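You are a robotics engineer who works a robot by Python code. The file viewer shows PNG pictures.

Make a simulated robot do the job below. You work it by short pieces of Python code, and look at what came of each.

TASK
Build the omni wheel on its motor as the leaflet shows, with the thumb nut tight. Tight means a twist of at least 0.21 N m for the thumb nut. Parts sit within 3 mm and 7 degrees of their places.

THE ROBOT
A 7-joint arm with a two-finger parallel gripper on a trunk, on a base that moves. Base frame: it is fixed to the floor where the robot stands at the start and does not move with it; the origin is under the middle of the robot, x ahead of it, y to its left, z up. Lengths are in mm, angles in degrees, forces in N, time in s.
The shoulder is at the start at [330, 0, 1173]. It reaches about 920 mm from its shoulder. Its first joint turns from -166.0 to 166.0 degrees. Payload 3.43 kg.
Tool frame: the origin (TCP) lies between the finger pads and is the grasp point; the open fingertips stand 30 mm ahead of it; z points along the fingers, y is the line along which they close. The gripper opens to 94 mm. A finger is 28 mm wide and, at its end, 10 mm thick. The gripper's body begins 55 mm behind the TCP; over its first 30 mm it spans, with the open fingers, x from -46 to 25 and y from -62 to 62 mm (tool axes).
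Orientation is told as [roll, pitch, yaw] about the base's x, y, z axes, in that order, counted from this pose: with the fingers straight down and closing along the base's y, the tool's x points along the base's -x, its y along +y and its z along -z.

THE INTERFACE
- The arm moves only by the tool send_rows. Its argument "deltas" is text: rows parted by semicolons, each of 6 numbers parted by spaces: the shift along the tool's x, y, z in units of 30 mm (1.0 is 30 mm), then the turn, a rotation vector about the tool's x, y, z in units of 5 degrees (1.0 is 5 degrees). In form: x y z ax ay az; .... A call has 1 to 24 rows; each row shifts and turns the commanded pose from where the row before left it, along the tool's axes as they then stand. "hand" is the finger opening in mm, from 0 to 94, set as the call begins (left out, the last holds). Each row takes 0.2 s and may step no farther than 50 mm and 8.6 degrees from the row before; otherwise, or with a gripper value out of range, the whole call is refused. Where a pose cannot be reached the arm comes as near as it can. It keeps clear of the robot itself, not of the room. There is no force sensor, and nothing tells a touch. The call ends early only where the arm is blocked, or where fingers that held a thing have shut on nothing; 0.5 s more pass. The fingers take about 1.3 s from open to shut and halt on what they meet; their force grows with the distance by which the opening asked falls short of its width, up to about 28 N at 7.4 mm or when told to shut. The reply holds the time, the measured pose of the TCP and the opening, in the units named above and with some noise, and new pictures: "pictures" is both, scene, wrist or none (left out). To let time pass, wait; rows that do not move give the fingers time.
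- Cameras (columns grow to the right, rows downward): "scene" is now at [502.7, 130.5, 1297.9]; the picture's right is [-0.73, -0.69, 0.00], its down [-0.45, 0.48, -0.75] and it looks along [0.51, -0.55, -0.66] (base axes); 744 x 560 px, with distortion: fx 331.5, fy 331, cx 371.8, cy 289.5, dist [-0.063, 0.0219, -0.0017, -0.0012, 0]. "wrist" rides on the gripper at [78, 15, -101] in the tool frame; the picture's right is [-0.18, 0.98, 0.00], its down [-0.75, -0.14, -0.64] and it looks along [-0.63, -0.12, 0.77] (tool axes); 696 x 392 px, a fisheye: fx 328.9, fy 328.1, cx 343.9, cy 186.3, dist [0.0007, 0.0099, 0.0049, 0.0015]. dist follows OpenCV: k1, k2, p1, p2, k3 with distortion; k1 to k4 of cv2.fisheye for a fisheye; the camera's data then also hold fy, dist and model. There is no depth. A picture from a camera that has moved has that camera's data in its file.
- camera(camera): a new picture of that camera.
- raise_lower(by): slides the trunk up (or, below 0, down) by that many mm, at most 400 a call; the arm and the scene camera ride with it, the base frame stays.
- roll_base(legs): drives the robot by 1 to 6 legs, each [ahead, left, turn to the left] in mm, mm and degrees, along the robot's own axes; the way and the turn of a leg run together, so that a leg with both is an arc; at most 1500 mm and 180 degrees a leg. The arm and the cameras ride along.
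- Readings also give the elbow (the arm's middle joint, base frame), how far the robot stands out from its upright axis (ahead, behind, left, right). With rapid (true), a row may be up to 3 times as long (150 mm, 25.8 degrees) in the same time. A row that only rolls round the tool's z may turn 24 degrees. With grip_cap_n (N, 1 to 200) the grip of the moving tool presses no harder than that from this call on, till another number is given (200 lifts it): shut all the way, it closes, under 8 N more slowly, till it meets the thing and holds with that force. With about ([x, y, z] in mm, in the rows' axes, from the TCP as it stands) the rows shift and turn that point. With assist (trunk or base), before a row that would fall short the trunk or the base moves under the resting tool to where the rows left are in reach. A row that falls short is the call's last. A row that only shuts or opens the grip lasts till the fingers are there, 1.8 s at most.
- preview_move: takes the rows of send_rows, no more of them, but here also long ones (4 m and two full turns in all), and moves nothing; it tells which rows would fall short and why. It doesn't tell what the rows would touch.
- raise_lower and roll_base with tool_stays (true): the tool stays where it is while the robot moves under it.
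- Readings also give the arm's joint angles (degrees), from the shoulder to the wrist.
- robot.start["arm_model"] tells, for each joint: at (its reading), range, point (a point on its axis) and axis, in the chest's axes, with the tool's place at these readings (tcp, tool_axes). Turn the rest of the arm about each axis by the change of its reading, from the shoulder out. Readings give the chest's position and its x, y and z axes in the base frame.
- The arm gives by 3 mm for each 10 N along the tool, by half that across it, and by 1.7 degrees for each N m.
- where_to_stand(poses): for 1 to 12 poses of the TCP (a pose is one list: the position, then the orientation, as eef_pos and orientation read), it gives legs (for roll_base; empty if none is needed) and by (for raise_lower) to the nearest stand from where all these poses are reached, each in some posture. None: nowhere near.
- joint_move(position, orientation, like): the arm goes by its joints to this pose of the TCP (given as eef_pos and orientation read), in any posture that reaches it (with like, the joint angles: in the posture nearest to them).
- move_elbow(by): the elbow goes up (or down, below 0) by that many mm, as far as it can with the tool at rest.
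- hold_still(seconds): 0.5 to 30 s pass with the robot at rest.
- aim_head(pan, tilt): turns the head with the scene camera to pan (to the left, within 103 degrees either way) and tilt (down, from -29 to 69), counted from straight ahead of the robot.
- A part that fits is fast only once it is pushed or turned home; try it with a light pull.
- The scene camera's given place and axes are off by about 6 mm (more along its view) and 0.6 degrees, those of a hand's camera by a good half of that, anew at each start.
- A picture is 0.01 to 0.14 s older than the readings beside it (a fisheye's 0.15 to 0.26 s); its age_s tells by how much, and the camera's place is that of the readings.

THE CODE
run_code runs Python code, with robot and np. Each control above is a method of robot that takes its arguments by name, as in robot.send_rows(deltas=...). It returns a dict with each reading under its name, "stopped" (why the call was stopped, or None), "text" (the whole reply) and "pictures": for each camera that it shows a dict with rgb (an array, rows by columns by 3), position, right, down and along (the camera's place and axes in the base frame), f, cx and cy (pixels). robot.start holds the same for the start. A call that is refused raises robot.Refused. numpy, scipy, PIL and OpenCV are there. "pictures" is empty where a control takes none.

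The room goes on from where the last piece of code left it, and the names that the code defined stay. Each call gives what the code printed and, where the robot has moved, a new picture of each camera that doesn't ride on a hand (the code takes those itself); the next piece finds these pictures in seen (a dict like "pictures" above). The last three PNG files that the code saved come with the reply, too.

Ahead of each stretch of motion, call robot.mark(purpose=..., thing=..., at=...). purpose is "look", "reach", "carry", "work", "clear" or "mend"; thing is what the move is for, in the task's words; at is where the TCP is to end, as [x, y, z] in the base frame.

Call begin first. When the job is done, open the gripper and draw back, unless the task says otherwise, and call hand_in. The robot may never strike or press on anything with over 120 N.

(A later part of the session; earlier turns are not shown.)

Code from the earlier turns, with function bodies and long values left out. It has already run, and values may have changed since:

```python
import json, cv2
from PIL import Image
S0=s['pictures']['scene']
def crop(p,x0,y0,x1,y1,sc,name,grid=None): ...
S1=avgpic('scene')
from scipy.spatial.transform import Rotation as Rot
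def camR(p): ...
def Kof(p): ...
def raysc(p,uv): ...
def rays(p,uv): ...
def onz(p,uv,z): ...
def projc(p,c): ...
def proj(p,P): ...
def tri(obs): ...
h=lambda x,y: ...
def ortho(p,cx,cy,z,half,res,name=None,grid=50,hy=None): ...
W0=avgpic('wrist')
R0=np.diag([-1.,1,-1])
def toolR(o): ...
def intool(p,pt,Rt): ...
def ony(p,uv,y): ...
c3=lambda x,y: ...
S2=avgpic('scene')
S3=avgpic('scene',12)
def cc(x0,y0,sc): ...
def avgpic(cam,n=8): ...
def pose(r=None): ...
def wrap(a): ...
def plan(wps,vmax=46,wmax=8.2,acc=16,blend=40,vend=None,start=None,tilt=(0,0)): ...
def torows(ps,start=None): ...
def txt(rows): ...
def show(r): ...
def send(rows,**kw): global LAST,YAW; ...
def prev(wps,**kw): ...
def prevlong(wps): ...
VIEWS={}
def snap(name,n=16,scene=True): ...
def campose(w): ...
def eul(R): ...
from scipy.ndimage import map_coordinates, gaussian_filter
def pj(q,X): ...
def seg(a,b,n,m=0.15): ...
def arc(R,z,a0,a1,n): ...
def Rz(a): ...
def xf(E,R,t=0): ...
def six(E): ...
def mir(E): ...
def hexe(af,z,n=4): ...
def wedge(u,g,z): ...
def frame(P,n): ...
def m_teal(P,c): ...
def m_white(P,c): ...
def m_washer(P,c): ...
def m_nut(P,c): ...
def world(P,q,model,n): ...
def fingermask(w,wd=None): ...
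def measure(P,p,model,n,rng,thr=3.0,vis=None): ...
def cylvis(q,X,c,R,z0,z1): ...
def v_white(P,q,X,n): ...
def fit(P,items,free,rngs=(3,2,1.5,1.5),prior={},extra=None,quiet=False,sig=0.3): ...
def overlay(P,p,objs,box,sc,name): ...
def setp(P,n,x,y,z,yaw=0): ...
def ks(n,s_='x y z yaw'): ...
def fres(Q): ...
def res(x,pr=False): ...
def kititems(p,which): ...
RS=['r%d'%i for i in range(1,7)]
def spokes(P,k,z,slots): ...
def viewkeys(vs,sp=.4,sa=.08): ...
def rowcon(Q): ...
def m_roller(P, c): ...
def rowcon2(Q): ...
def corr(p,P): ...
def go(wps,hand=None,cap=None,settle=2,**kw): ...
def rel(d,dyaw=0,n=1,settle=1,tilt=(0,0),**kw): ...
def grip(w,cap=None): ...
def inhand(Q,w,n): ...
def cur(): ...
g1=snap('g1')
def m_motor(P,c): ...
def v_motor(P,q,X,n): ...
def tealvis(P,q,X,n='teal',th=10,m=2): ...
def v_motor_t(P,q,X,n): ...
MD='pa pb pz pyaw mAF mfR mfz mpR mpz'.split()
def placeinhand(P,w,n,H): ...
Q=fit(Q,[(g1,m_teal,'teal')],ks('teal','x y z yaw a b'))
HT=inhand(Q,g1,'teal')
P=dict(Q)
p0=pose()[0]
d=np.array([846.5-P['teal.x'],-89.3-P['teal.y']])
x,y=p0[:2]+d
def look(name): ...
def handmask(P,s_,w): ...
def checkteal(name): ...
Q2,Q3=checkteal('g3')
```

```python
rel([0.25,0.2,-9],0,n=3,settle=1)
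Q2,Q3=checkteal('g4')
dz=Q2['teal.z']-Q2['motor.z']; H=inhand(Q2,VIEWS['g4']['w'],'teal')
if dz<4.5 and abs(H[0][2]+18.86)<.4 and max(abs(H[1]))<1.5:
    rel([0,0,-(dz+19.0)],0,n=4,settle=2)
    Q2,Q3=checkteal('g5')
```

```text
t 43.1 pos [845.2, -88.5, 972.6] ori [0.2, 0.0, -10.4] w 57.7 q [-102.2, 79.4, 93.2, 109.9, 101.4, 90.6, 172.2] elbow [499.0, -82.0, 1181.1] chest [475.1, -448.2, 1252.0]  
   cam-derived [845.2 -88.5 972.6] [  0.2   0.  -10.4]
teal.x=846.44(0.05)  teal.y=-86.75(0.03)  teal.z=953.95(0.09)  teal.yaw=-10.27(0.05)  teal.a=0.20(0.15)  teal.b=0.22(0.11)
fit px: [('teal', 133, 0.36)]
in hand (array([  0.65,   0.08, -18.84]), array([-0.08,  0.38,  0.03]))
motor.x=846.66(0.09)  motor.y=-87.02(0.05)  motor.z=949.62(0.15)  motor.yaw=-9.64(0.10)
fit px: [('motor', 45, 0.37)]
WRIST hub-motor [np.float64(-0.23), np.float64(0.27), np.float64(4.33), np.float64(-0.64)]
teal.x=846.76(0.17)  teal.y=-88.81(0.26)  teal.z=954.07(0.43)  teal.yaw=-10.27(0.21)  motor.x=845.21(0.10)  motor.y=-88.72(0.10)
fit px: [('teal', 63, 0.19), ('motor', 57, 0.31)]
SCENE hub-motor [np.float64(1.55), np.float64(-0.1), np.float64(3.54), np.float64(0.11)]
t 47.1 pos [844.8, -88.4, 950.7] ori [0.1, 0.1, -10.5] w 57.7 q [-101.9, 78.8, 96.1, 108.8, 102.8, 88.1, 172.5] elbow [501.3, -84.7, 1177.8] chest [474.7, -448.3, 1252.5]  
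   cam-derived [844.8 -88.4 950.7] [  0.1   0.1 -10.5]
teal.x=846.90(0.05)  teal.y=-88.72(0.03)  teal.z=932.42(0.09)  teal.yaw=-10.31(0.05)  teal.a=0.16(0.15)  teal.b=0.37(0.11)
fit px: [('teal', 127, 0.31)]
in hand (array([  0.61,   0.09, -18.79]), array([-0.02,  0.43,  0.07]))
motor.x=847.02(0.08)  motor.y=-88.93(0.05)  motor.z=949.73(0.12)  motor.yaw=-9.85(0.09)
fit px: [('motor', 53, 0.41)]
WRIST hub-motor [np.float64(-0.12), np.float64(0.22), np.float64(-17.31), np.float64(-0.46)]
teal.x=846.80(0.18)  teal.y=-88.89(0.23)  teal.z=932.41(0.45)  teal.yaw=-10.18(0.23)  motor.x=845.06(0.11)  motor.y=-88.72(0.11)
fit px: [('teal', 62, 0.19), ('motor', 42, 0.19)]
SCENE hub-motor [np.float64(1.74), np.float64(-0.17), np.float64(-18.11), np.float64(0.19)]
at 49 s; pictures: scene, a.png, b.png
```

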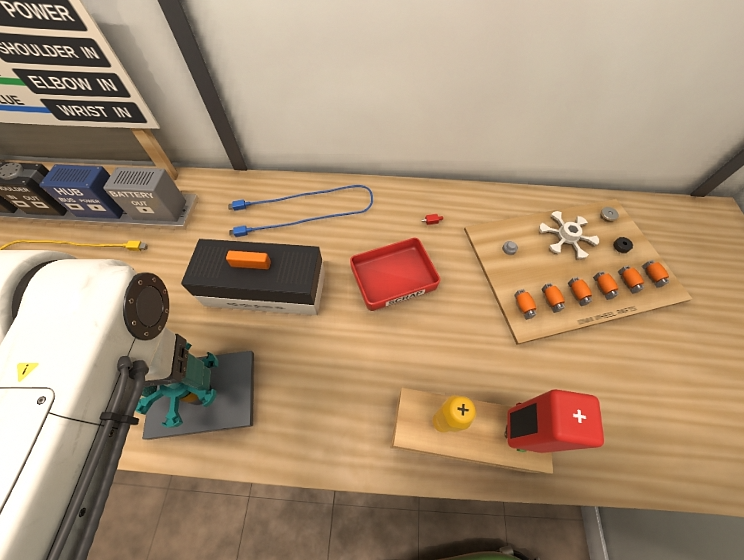

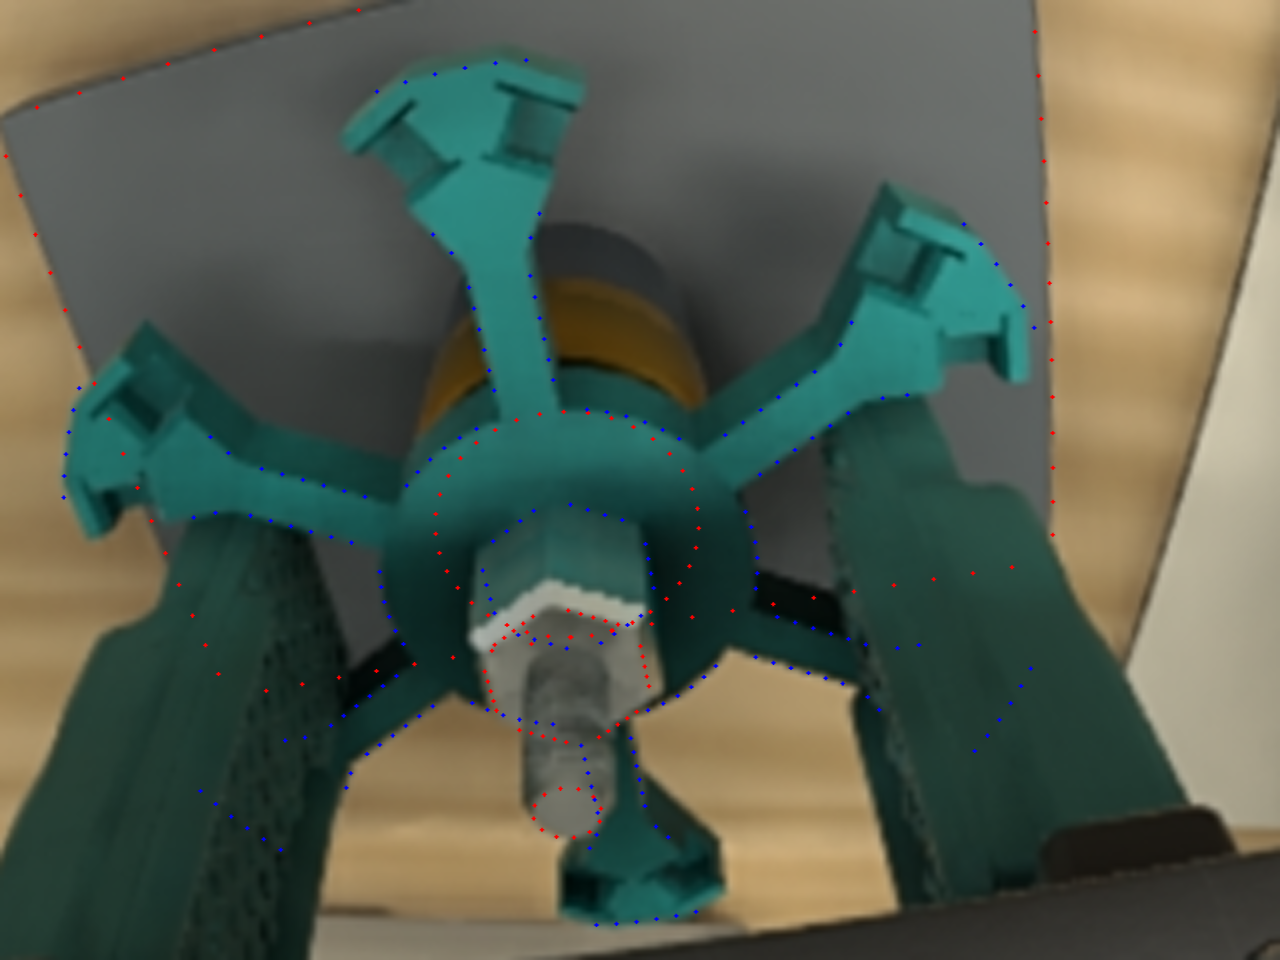

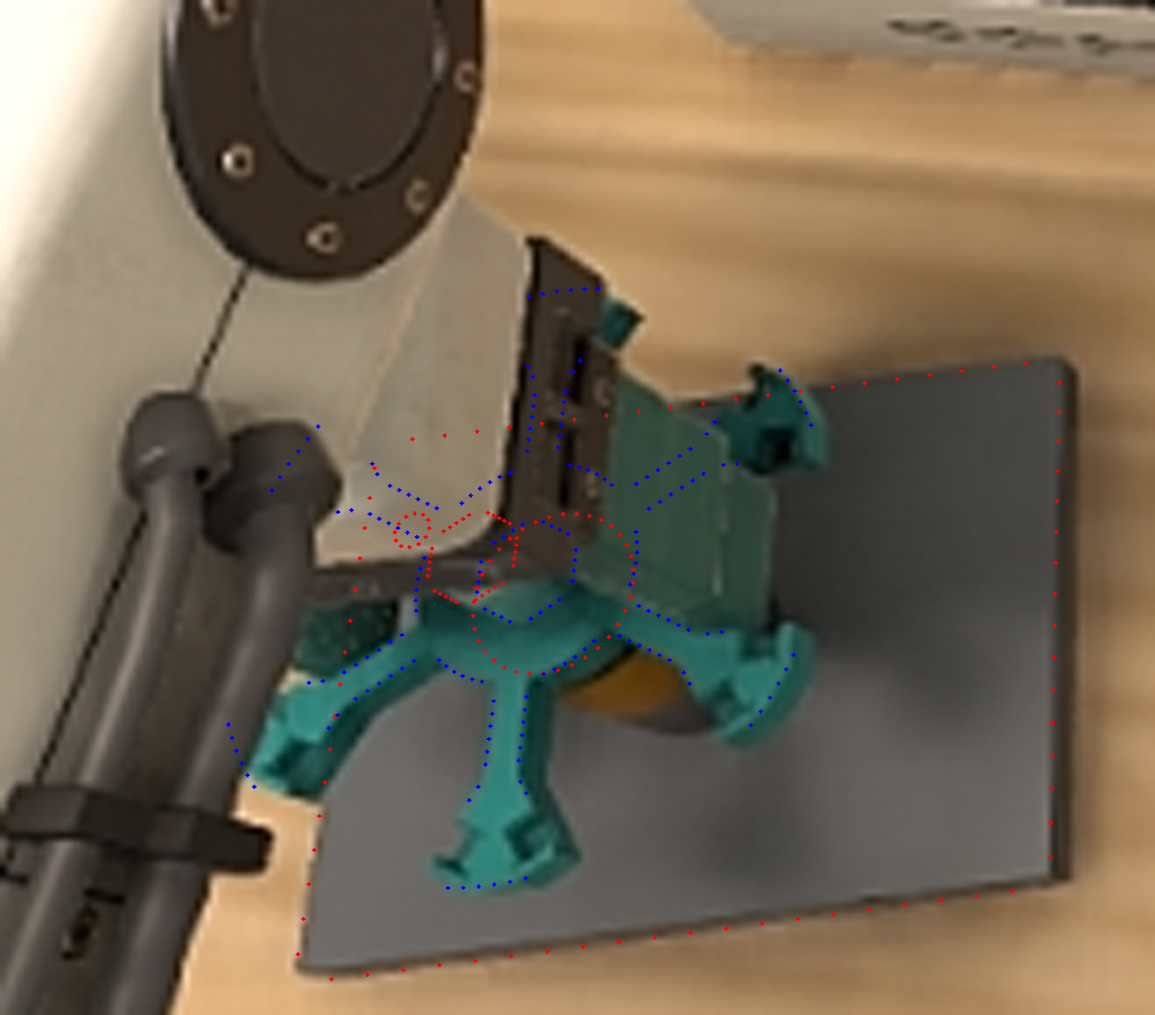

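```python
robot.mark(purpose='work',thing='lower hub half (teal)',at=[845,-88,949])
rel([0,0,-2.5],0,n=2,settle=2)
Q2,Q3=checkteal('g6')
```

```text
t 49.5 pos [844.8, -88.4, 950.7] ori [0.1, 0.0, -10.4] w 57.7 q [-101.9, 78.8, 96.1, 108.8, 102.8, 88.1, 172.4] elbow [501.3, -84.7, 1177.8] chest [474.6, -448.3, 1252.4]  
   cam-derived [844.8 -88.4 950.7] [  0.1   0.  -10.4]
teal.x=846.91(0.05)  teal.y=-88.71(0.03)  teal.z=932.48(0.08)  teal.yaw=-10.31(0.05)  teal.a=0.15(0.15)  teal.b=0.45(0.11)
fit px: [('teal', 128, 0.29)]
in hand (array([  0.59,   0.11, -18.75]), array([-0.04,  0.51,  0.05]))
motor.x=847.05(0.08)  motor.y=-88.93(0.05)  motor.z=949.75(0.11)  motor.yaw=-9.86(0.09)
fit px: [('motor', 53, 0.4)]
WRIST hub-motor [np.float64(-0.15), np.float64(0.22), np.float64(-17.27), np.float64(-0.46)]
teal.x=846.89(0.17)  teal.y=-88.97(0.23)  teal.z=932.34(0.44)  teal.yaw=-10.25(0.22)  motor.x=845.09(0.10)  motor.y=-88.77(0.11)
fit px: [('teal', 62, 0.17), ('motor', 46, 0.17)]
SCENE hub-motor [np.float64(1.79), np.float64(-0.2), np.float64(-18.18), np.float64(0.12)]
at 51 s; pictures: scene, a.png, b.png
```

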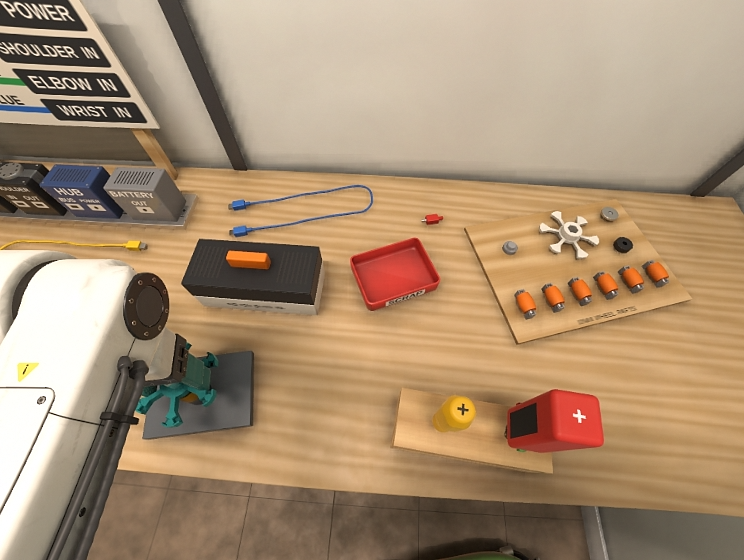

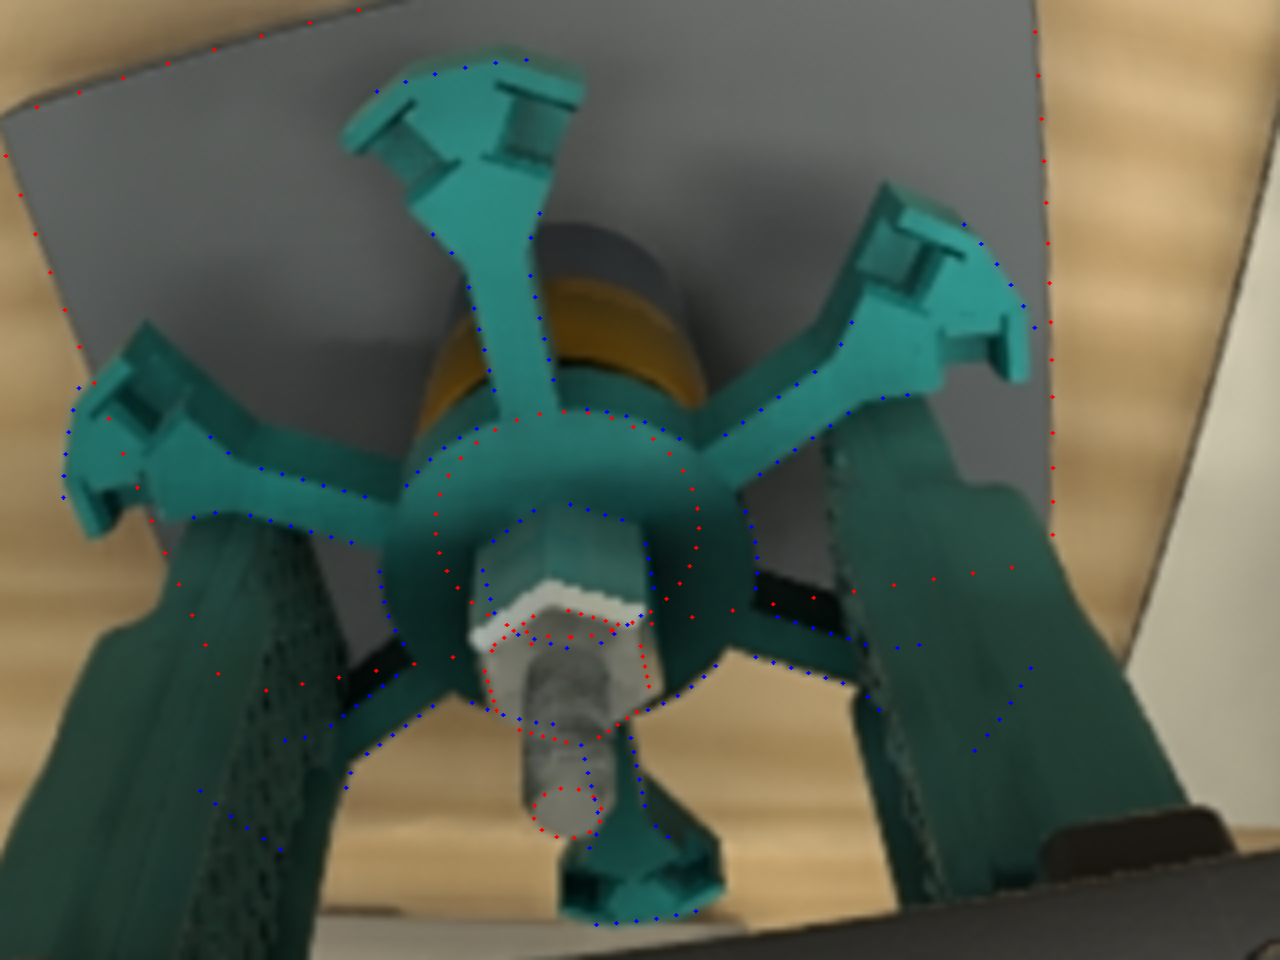

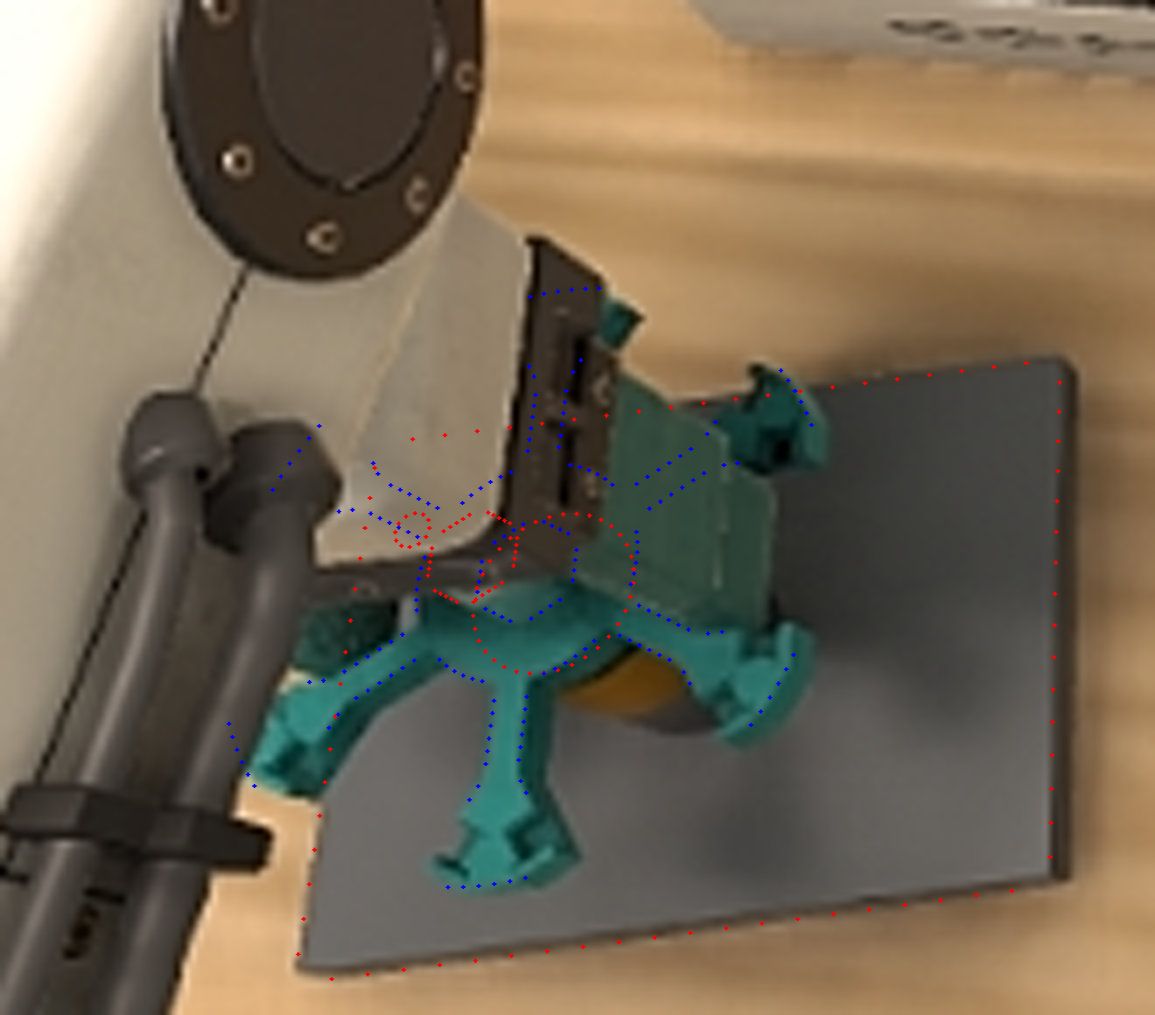

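```python
g6=VIEWS['g6']['w']; QT=dict(Q2)
def local(P,p,n,rot=0):
    R,t=frame(P,n); R=R@Rz(rot); q=intool(corr(p,P),t,R); q['RR']=camR(q); return q
ims=[ortho(local(QT,g6,'teal',a),42,0,0,16,0.07,None,5,30) for a in (150,210)]
Image.fromarray(np.vstack(ims)).save('a.png')
ims=[ortho(local(QT,g6,'teal',a),42,0,-5,16,0.07,None,5,30) for a in (150,210)]
Image.fromarray(np.vstack(ims)).save('b.png')
# finger profile on its near face (tool x=+13.5)
q=intool(corr(W0,P),*campose(W0)); q['RR']=camR(q)
ys=np.arange(-80,80,.12); zs=np.arange(-50,40,.12); Z,Y=np.meshgrid(zs,ys,indexing='ij')
uv=pj(q,np.c_[np.full(Y.size,13.5),Y.ravel(),Z.ravel()]).reshape(*Y.shape,2).astype(np.float32)
im=cv2.remap(W0['rgb'],uv[...,0],uv[...,1],cv2.INTER_CUBIC)
for z in range(-40,40,10):
    cv2.putText(im,str(z),(2,int((z+50)/.12)),0,.4,(255,0,255))
    for y in range(-70,80,10): cv2.drawMarker(im,(int((y+80)/.12),int((z+50)/.12)),(255,0,255),0,5); cv2.putText(im,str(y),(int((y+80)/.12)-8,12),0,.4,(255,0,255))
Image.fromarray(im).save('c.png')
```

```text
at 51 s; pictures: a.png, b.png, c.png
```

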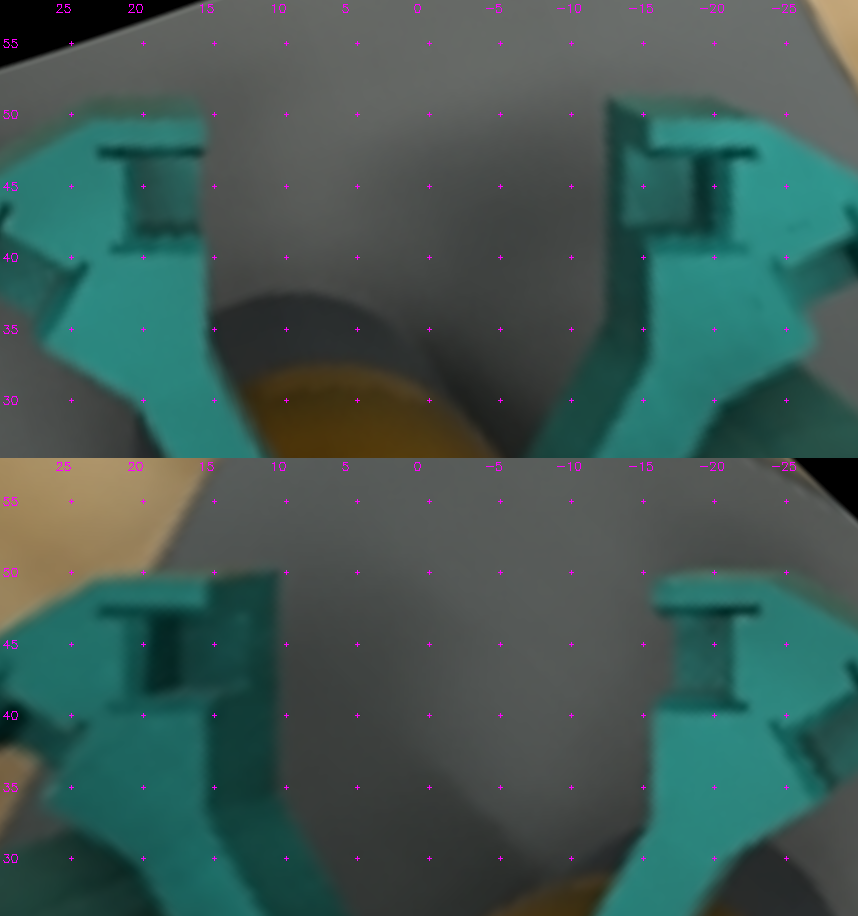

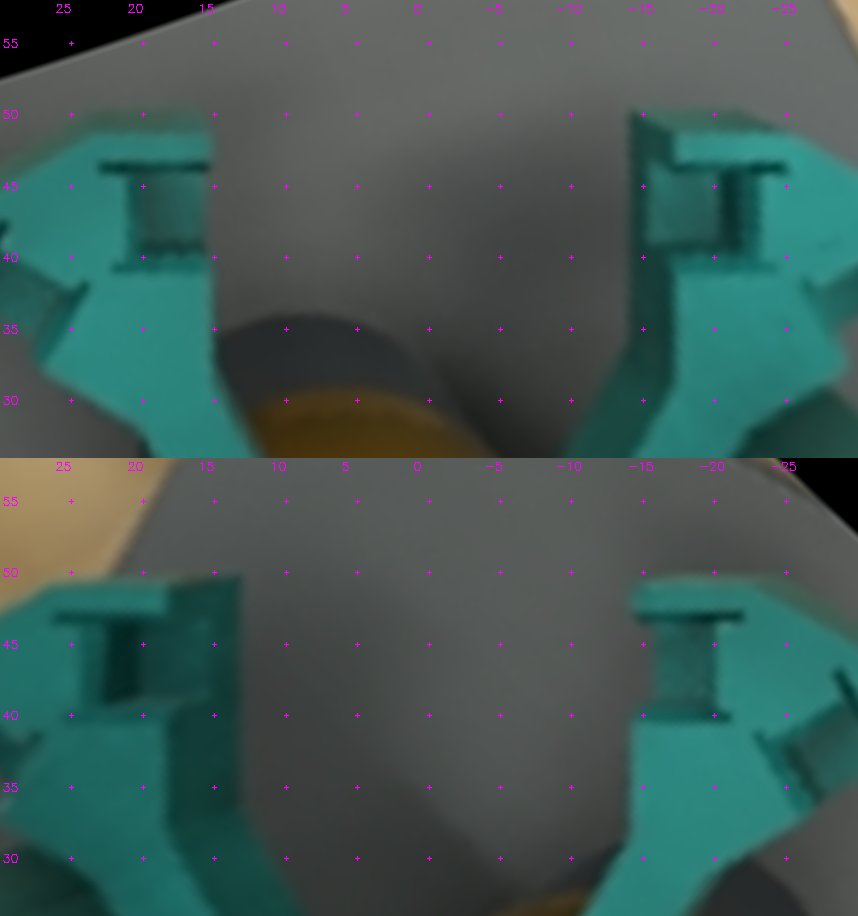

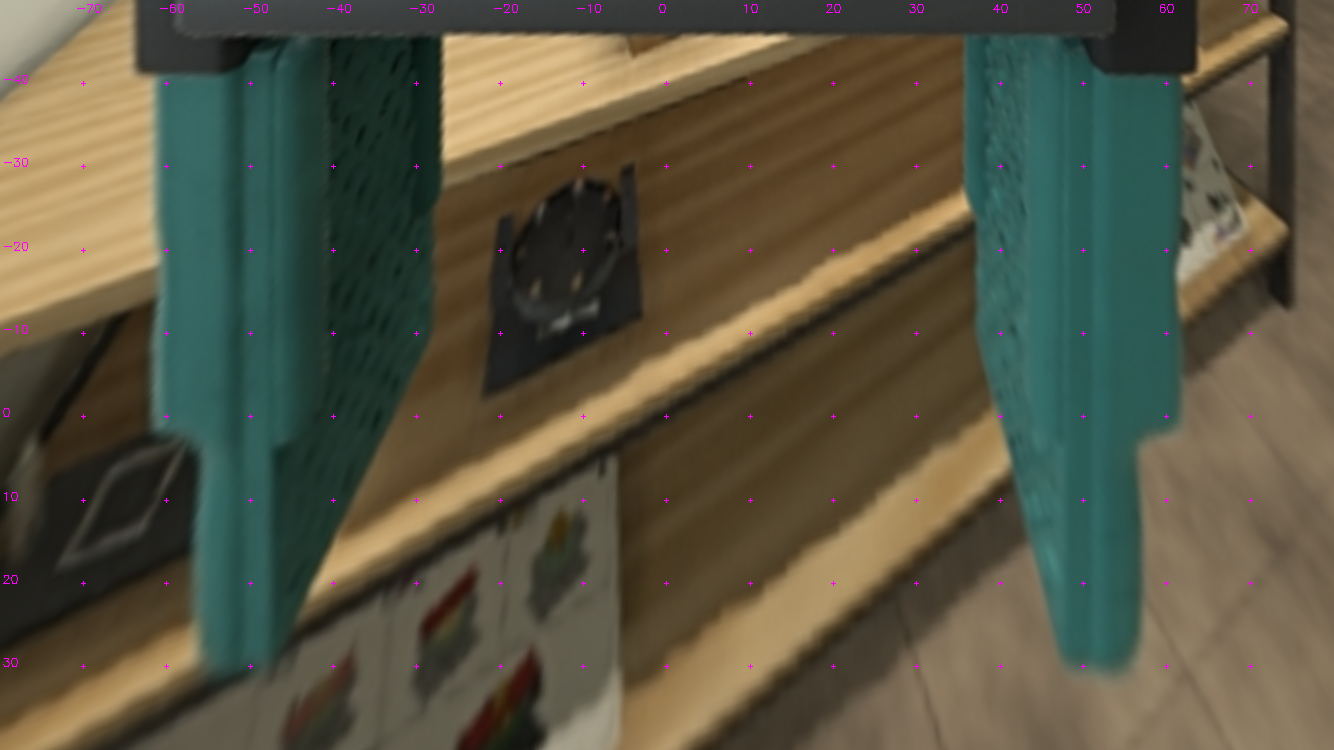

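```python
print('leaflet edge',tri([(corr(S0,P),h(394,380)),(corr(S1,P),h(1039,363)),(corr(S2,P),(54,351.5))]),tri([(corr(S0,P),h(516,778)),(corr(S1,P),h(929,755)),(corr(S3,P),(107,444))]))
HUB=np.array([846.7,-88.9,932.4]); HYAW=-10.25
robot.mark(purpose='clear',thing='lower hub half (teal)',at=[845,-88,975])
p0,Rs=pose()
up=lambda d:np.r_[Rs.T@[0,0,d]/30,0,0,0]
send([up(2),up(1.5),up(0),up(8),up(16)],hand=67)
robot.mark(purpose='reach',thing='roller 1',at=[823,-612,899])
x,y=pose()[0][:2]
go([[x,y,1030,-10],[868,-400,1030,-7],[832,-600,1000,-4.8],[823.1,-611.8,925,-4.8]],hand=38,blend=35,vend=13)
w,s_=look('p1a')
def checkpick(w,n,others=()):
    Q=fit(P,kititems(w,[n]+list(others)),sum([ks(m) for m in [n]+list(others)],[]),rngs=(8,5,3,2,1.5)); H=inhand(Q,w,n); print('rel hand',H)
    overlay(Q,w,[(m_roller,m) for m in [n]+list(others)],(120,0,520,240),3,'a.png'); return Q,H
Q,H=checkpick(w,'r1',['r2'])
```

```text
leaflet edge (array([ 957.56,  -11.6 , 1113.1 ]), [array([-0.8, -0.8]), array([0.1, 0.3]), array([0.6, 0.6])]) (array([815.97,  47.49, 854.72]), [array([ 0.3, -1. ]), array([-0.6,  0.9]), array([-0.3, -0.1])])
t 52.4 pos [846.5, -88.0, 972.6] ori [0.1, 0.0, -10.4] w 66.8 q [-102.0, 80.7, 94.2, 109.7, 100.3, 89.3, 172.0] elbow [502.4, -81.5, 1189.7] chest [475.0, -448.2, 1252.2]  
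t 56.8 pos [824.4, -612.4, 924.6] ori [-0.1, 0.3, -4.8] w 37.9 q [-46.5, 71.2, 103.4, 133.7, 112.4, 93.5, 85.9] elbow [776.6, -270.9, 1123.9] chest [475.1, -448.3, 1251.7]  
   cam-derived [ 824.4 -612.4  924.6] [-0.1  0.3 -4.8] err [ 1.3 -0.6 -0.4] 0.0
r1.x=823.88(0.18)  r1.y=-610.07(0.07)  r1.z=872.43(0.36)  r1.yaw=-4.89(0.27)  r2.x=818.58(0.27)  r2.y=-660.25(0.40)  r2.z=874.84(0.75)  r2.yaw=-4.04(0.38)
fit px: [('r1', 42, 0.36), ('r2', 26, 0.18)]
rel hand (array([ -0.87,   0.99, -52.69]), array([ 0.02, -0.21, -0.14]))
at 57 s; pictures: scene, a.png
```

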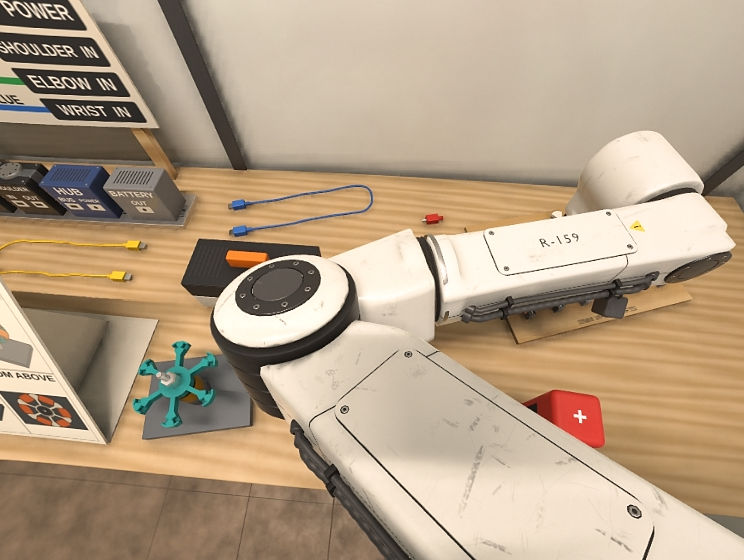

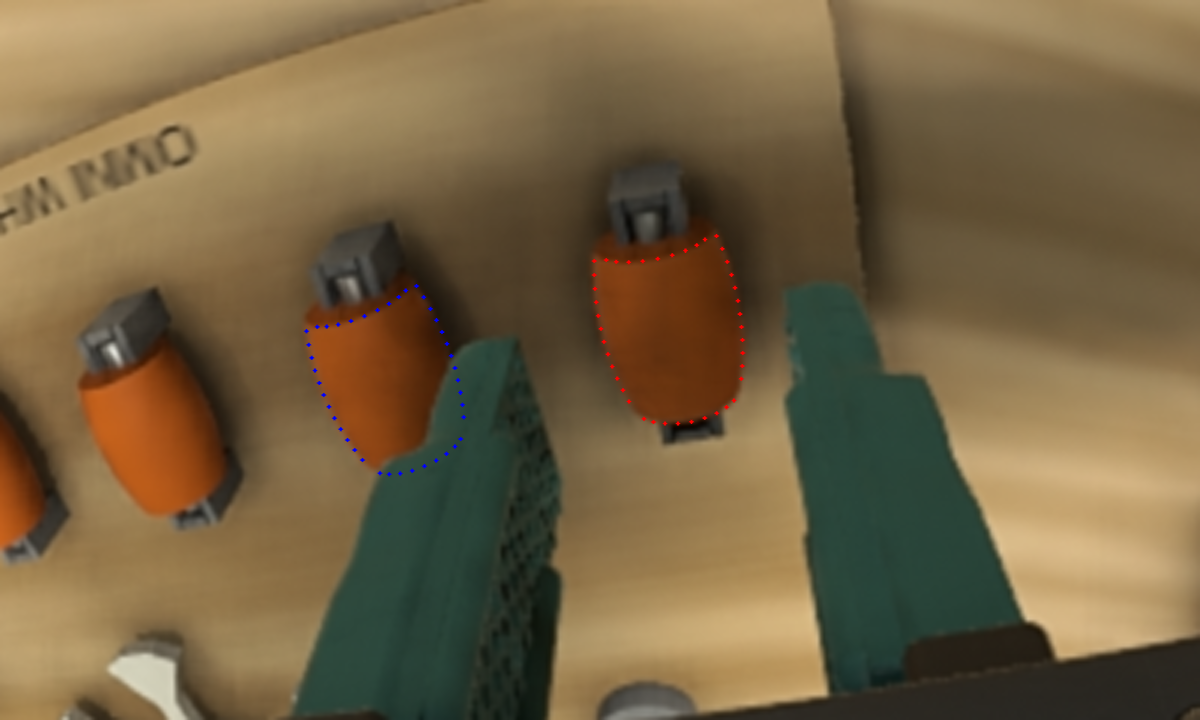

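```python
LAST=robot.move_elbow(by=80); show(LAST)
w,s_=look('p1b'); Q,H=checkpick(w,'r1',['r2'])
SH=VIEWS['p1a']['s']
Q=dict(P); setp(Q,'teal',*HUB,HYAW)
def v_teal(P,q,X,n): 
    c=(P[n+'.x'],P[n+'.y']); z=P[n+'.z']
    return cylvis(q,X,c,11.5,z,z+18)&cylvis(q,X,c,6,z+18,z+37)&(np.hypot(X[:,0]-c[0],X[:,1]-c[1])>12)
Q=fit(Q,[(SH,m_teal,'teal',v_teal)],ks('teal','x y yaw a b'),rngs=(2,1.5))
overlay(Q,SH,[(m_teal,'teal')],(125,330,265,445),8,'b.png')
```

```text
t 58.0 pos [823.6, -612.0, 924.2] ori [-0.1, 0.3, -4.8] w 37.9 q [-43.7, 83.3, 110.1, 134.1, 108.7, 80.4, 81.6] elbow [800.0, -274.0, 1194.7] chest [475.1, -448.3, 1252.3]  
r1.x=822.50(0.18)  r1.y=-609.36(0.06)  r1.z=871.85(0.37)  r1.yaw=-4.61(0.29)  r2.x=817.34(0.26)  r2.y=-659.70(0.39)  r2.z=873.84(0.74)  r2.yaw=-4.49(0.37)
fit px: [('r1', 42, 0.34), ('r2', 26, 0.18)]
rel hand (array([ -0.95,   0.93, -52.12]), array([ 0.12, -0.34,  0.2 ]))
teal.x=846.91(0.05)  teal.y=-88.83(0.05)  teal.yaw=-10.19(0.11)  teal.a=0.06(0.21)  teal.b=-0.13(0.24)
fit px: [('teal', 147, 0.14)]
at 58 s; pictures: scene, a.png, b.png
```

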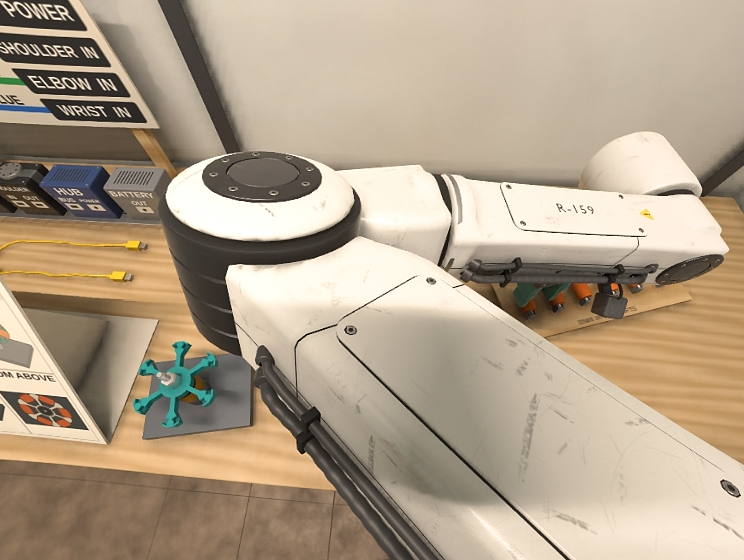

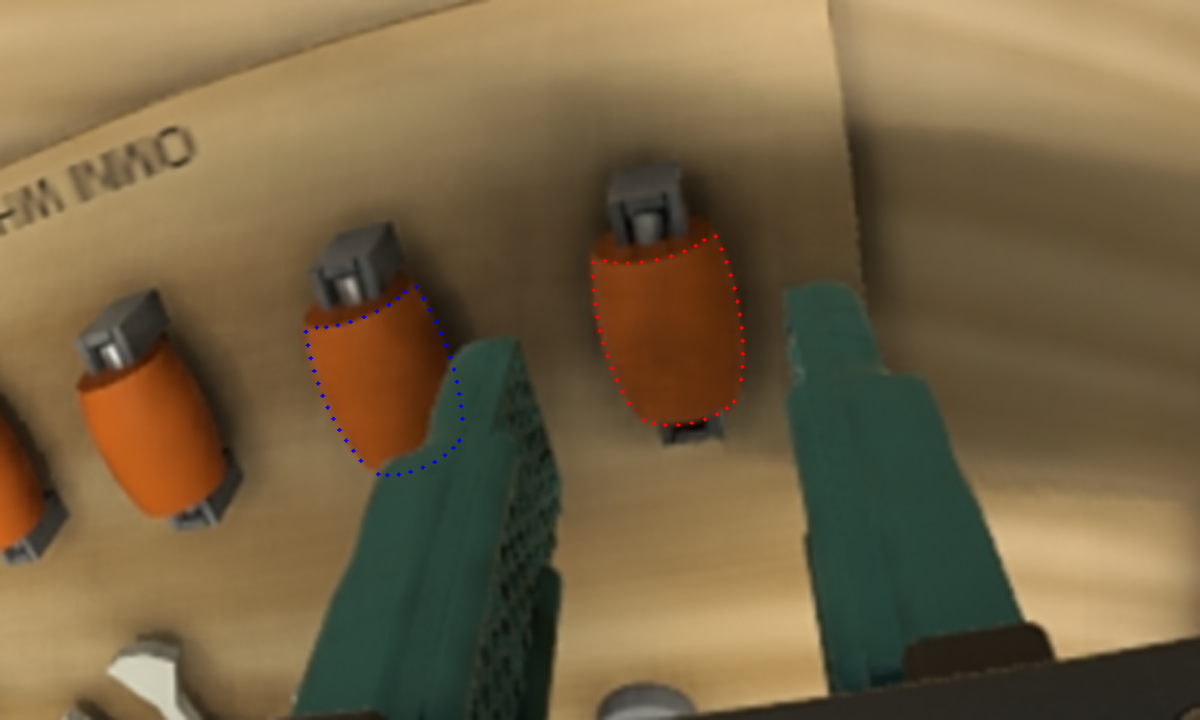

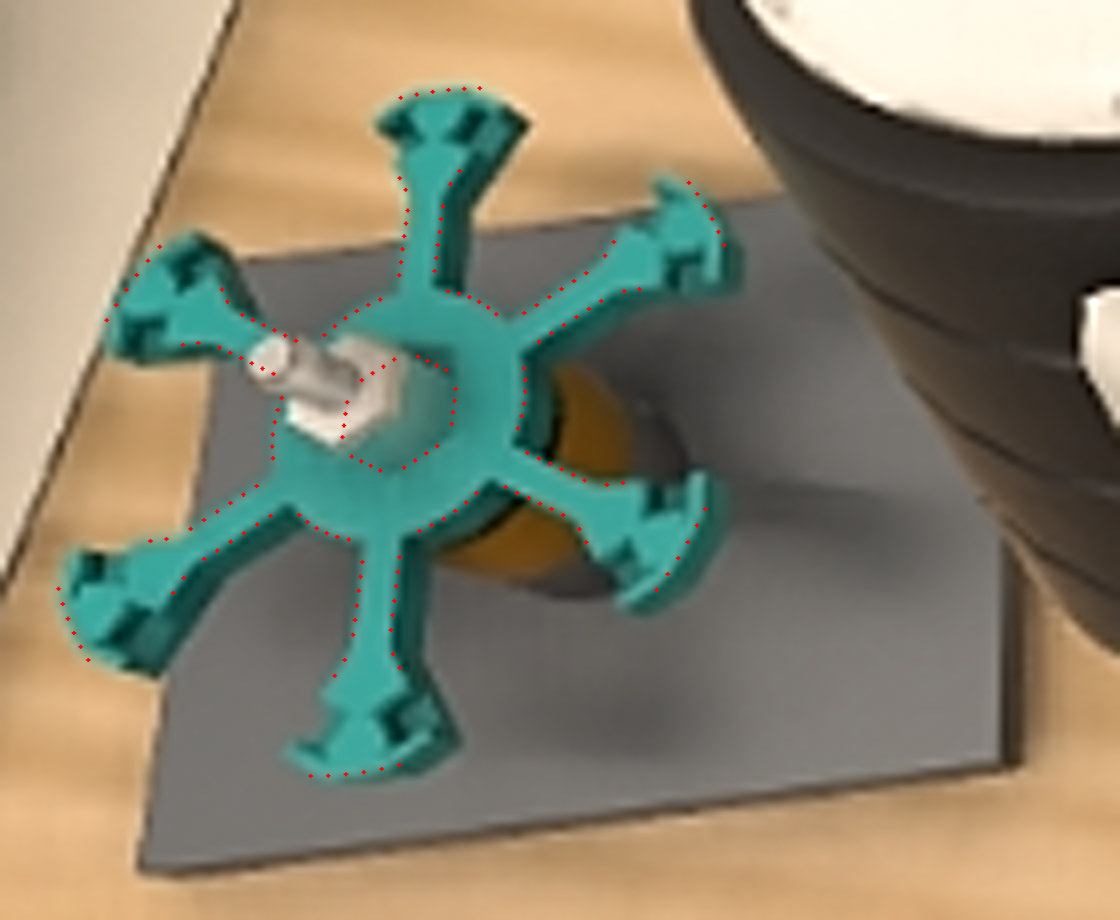

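```python
def fingerortho(w,x=13.5,res=.1):
    q=intool(corr(w,P),*campose(w)); q['RR']=camR(q); out=[]
    for sg in (-1,1):
        ys=sg*w['width']/2+np.arange(-20,20,res); zs=np.arange(-10,38,res); Z,Y=np.meshgrid(zs,ys,indexing='ij')
        uv=pj(q,np.c_[np.full(Y.size,x),Y.ravel(),Z.ravel()]).reshape(*Y.shape,2).astype(np.float32)
        im=cv2.remap(w['rgb'],uv[...,0],uv[...,1],cv2.INTER_CUBIC); out.append(im)
        f=im.astype(float); g=gaussian_filter((f[...,1]-f[...,0]),3)
        pr=g[300:370].mean(0); d=np.gradient(pr); pz=np.gradient(g[:,200+sg*50-15:200+sg*50+15].mean(1))
        print(round(w['width'],1),sg,'edges',round(d.argmax()*res-20,2),round(d.argmin()*res-20,2),'tip',round((300+pz[300:].argmin())*res-10,2))
    return np.hstack(out)
W0['width']=94
Image.fromarray(np.vstack([fingerortho(W0),fingerortho(w)])).save('b.png')
VP=viewkeys(['p1b'],2,.1); Q=dict(P); Q.update({k:0 for k in VP})
Q=fit(Q,kititems(w,RS[:4]),list(VP)+['rR','rL','rk'],rngs=(6,4,2,1.5),prior=VP)
overlay(Q,w,[(m_roller,m) for m in RS[:4]],(40,20,420,240),4,'a.png')
```

```text
94 -1 edges -9.5 3.2 tip 30.9
94 1 edges -1.2 9.8 tip 30.5
37.9 -1 edges -10.0 12.7 tip 30.7
37.9 1 edges -6.0 10.3 tip 30.5
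p1b.ex=0.10(0.27)  p1b.ey=-2.57(0.17)  p1b.ez=0.61(0.22)  p1b.ea=0.02(0.06)  p1b.eb=-0.00(0.09)  p1b.ec=0.13(0.04)  rR=11.92(0.04)  rL=15.08(0.03)  rk=2.33(0.09)
fit px: [('r1', 42, 0.18), ('r2', 26, 0.15), ('r3', 40, 0.2), ('r4', 42, 0.23)]
at 58 s; pictures: b.png, a.png
```

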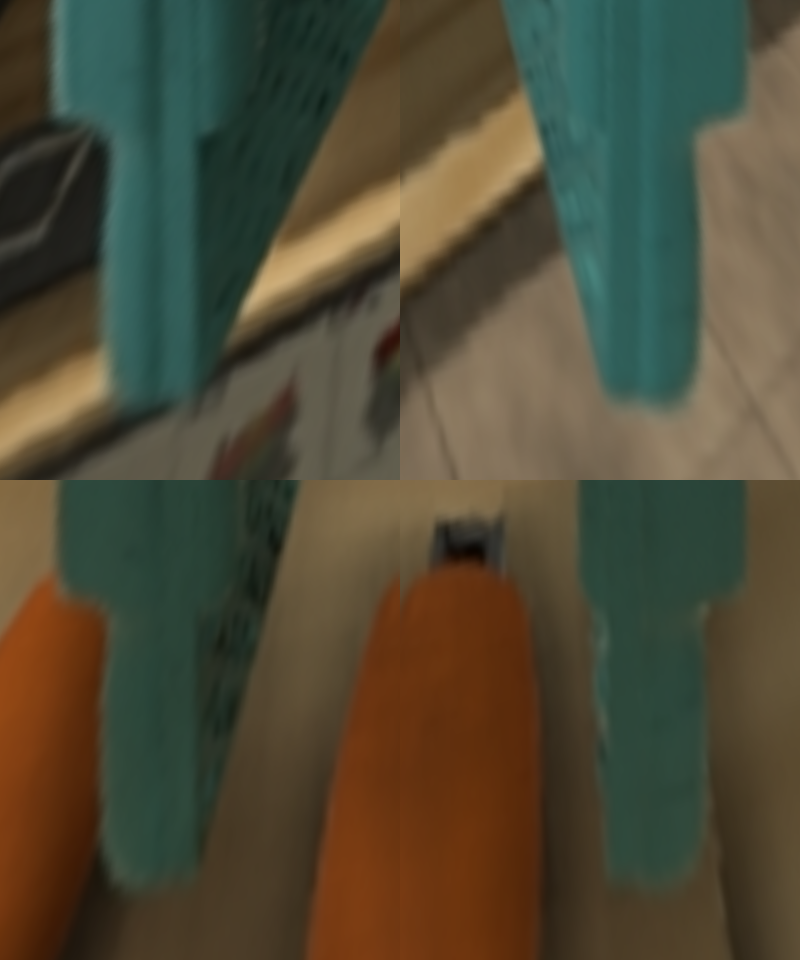

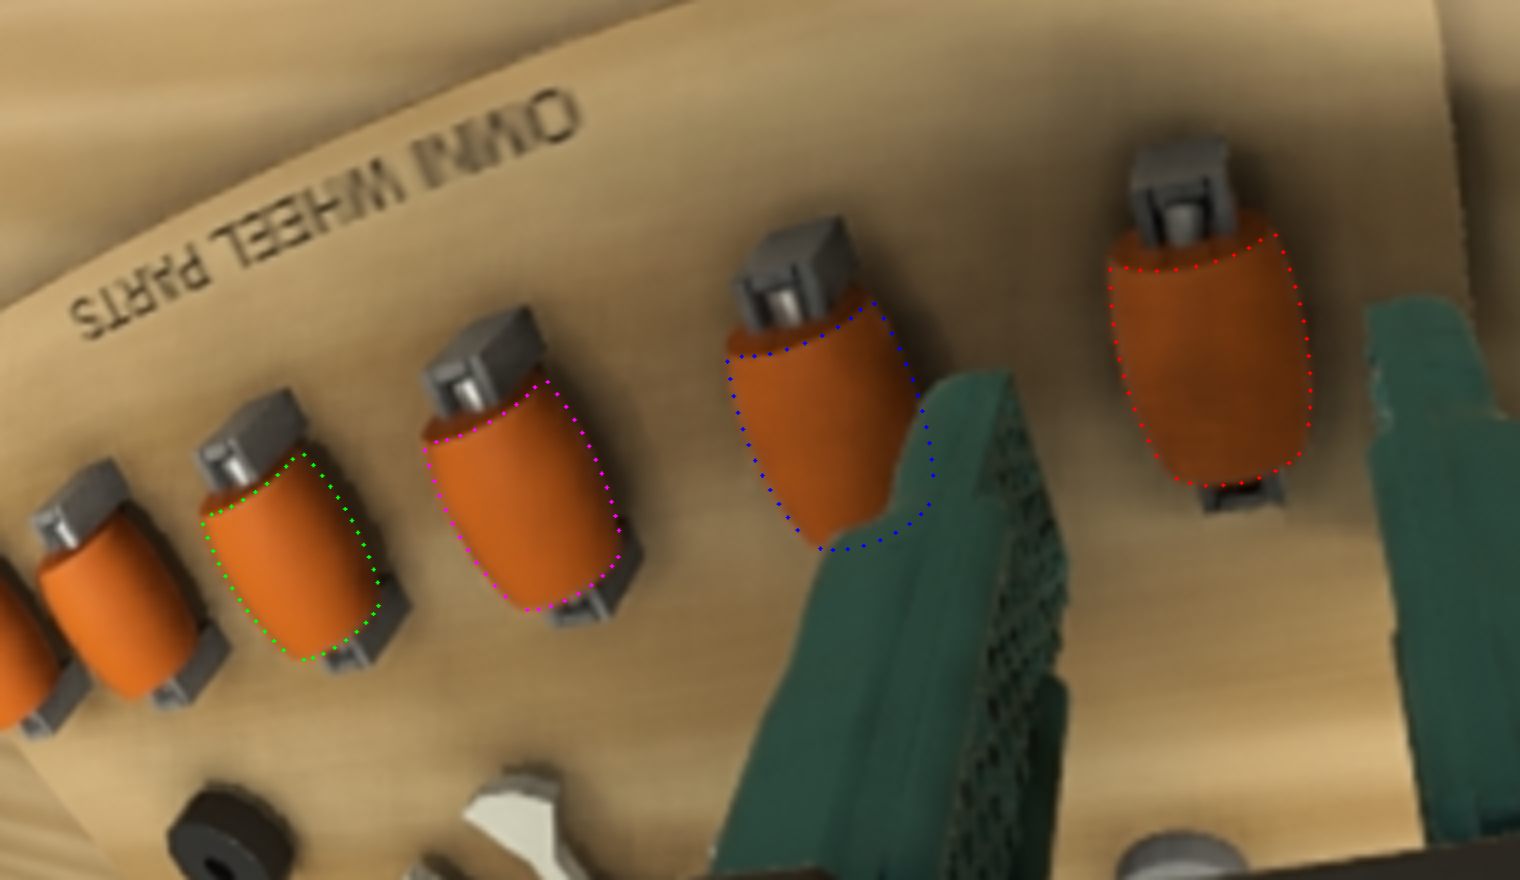

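```python
P.update(rR=Q['rR'],rL=Q['rL'],rk=Q['rk']); setp(P,'teal',846.8,-88.85,932.4,-10.2); HUB=np.array([846.8,-88.85,932.4]); HYAW=-10.2
def locate(w,items,rngs=(8,5,3,2,1.5),quiet=False):
    """true TCP pose from fixed things in view"""
    v=w['id']; VP=viewkeys([v],2,.1); Q=dict(P); Q.update({k:0. for k in VP})
    Q=fit(Q,items,list(VP),rngs=rngs,prior=VP,quiet=quiet)
    return Q
def truepose(Q,w):
    v=w['id']; t,R=campose(w)
    if v+'.ex' not in Q: return t,R
    dR=Rot.from_rotvec(np.radians([Q[v+'.e'+k] for k in 'abc'])).as_matrix()
    return w['position']+[Q[v+'.e'+k] for k in 'xyz']+dR@(t-w['position']),dR@R
def inhand(Q,w,n):
    t,R=truepose(Q,w); Ro,to=frame(Q,n); Rl=R@R0
    return Rl.T@(to-t),Rot.from_matrix(Rl.T@Ro).as_euler('xyz',degrees=True)
def rollermask(w):
    m=np.zeros(w['rgb'].shape[:2],np.uint8); f=gaussian_filter(w['rgb'].astype(float),(1,1,0))
    m[(fingermask(w)>0)&(f[...,1]>f[...,0])]=1
    return cv2.dilate(m,np.ones((5,5),np.uint8))
def heldroller(w,Q,H,name=None):
    w2=dict(w); w2['mask']=rollermask(w); Q=dict(Q)
    t,R=truepose(Q,w); placeinhand(Q,w,'h',H)
    for k,e in zip('xyz',t-campose(w)[0]): Q['h.'+k]+=e
    Q['h.p']=0.
    def mod(P_,c):
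        Rp=Rot.from_rotvec([0,np.radians(P_['h.p']),0]).as_matrix(); return xf(m_roller(P_,Rp.T@c),Rp)
    Q=fit(Q,[(w2,mod,'h')],ks('h','x y z yaw p'),rngs=(5,3,2,1.5),prior={'h.p':(0,1),'h.z':(Q['h.z'],1),'h.yaw':(Q['h.yaw'],1)})
    if name: overlay(Q,w,[(mod,'h')],(260,40,420,180),7,name)
    Hn=inhand(Q,w,'h'); Hn[1][1]+=Q['h.p']; print('held',Hn); return Q,Hn
t,R=truepose(Q,w); d=frame(P,'r1')[1]+[0,0,28]-t; print(d)
rel(d,0,n=3,settle=1)
grip(0,cap=12)
w,s_=look('p1c'); Q=locate(w,kititems(w,RS[1:5])); H0=inhand(Q,w,'r1'); print('by cradle',H0)
Q,HR=heldroller(w,Q,H0,'a.png')
```

```text
[ -0.74   0.79 -25.38]
t 58.9 pos [823.6, -609.6, 898.5] ori [-0.1, 0.3, -4.8] w 37.9 q [-43.7, 81.3, 113.5, 132.3, 112.3, 78.9, 82.1] elbow [801.5, -277.2, 1179.8] chest [475.1, -448.3, 1252.3]  
   cam-derived [ 823.6 -609.6  898.5] [-0.1  0.3 -4.8]
t 60.7 pos [824.3, -611.6, 899.5] ori [-0.2, 0.3, -4.8] w 23.1 q [-43.6, 81.4, 113.4, 132.3, 112.2, 78.9, 82.0] elbow [799.1, -276.0, 1180.0] chest [475.1, -448.3, 1252.3]  
p1c.ex=-0.31(0.22)  p1c.ey=-1.58(0.09)  p1c.ez=-0.74(0.28)  p1c.ea=-0.01(0.05)  p1c.eb=-0.03(0.09)  p1c.ec=0.24(0.04)
fit px: [('r2', 27, 0.16), ('r3', 41, 0.19), ('r4', 40, 0.19), ('r5', 40, 0.2)]
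by cradle (array([  0.33,  -0.1 , -27.96]), array([ 0.14, -0.25, -0.1 ]))
h.x=822.69(0.45)  h.y=-611.68(0.18)  h.z=871.67(0.65)  h.yaw=-4.85(0.38)  h.p=0.68(0.54)
fit px: [('h', 24, 0.3)]
held (array([ -0.07,   0.04, -27.49]), array([ 0.15,  0.46, -0.22]))
at 61 s; pictures: scene, a.png
```

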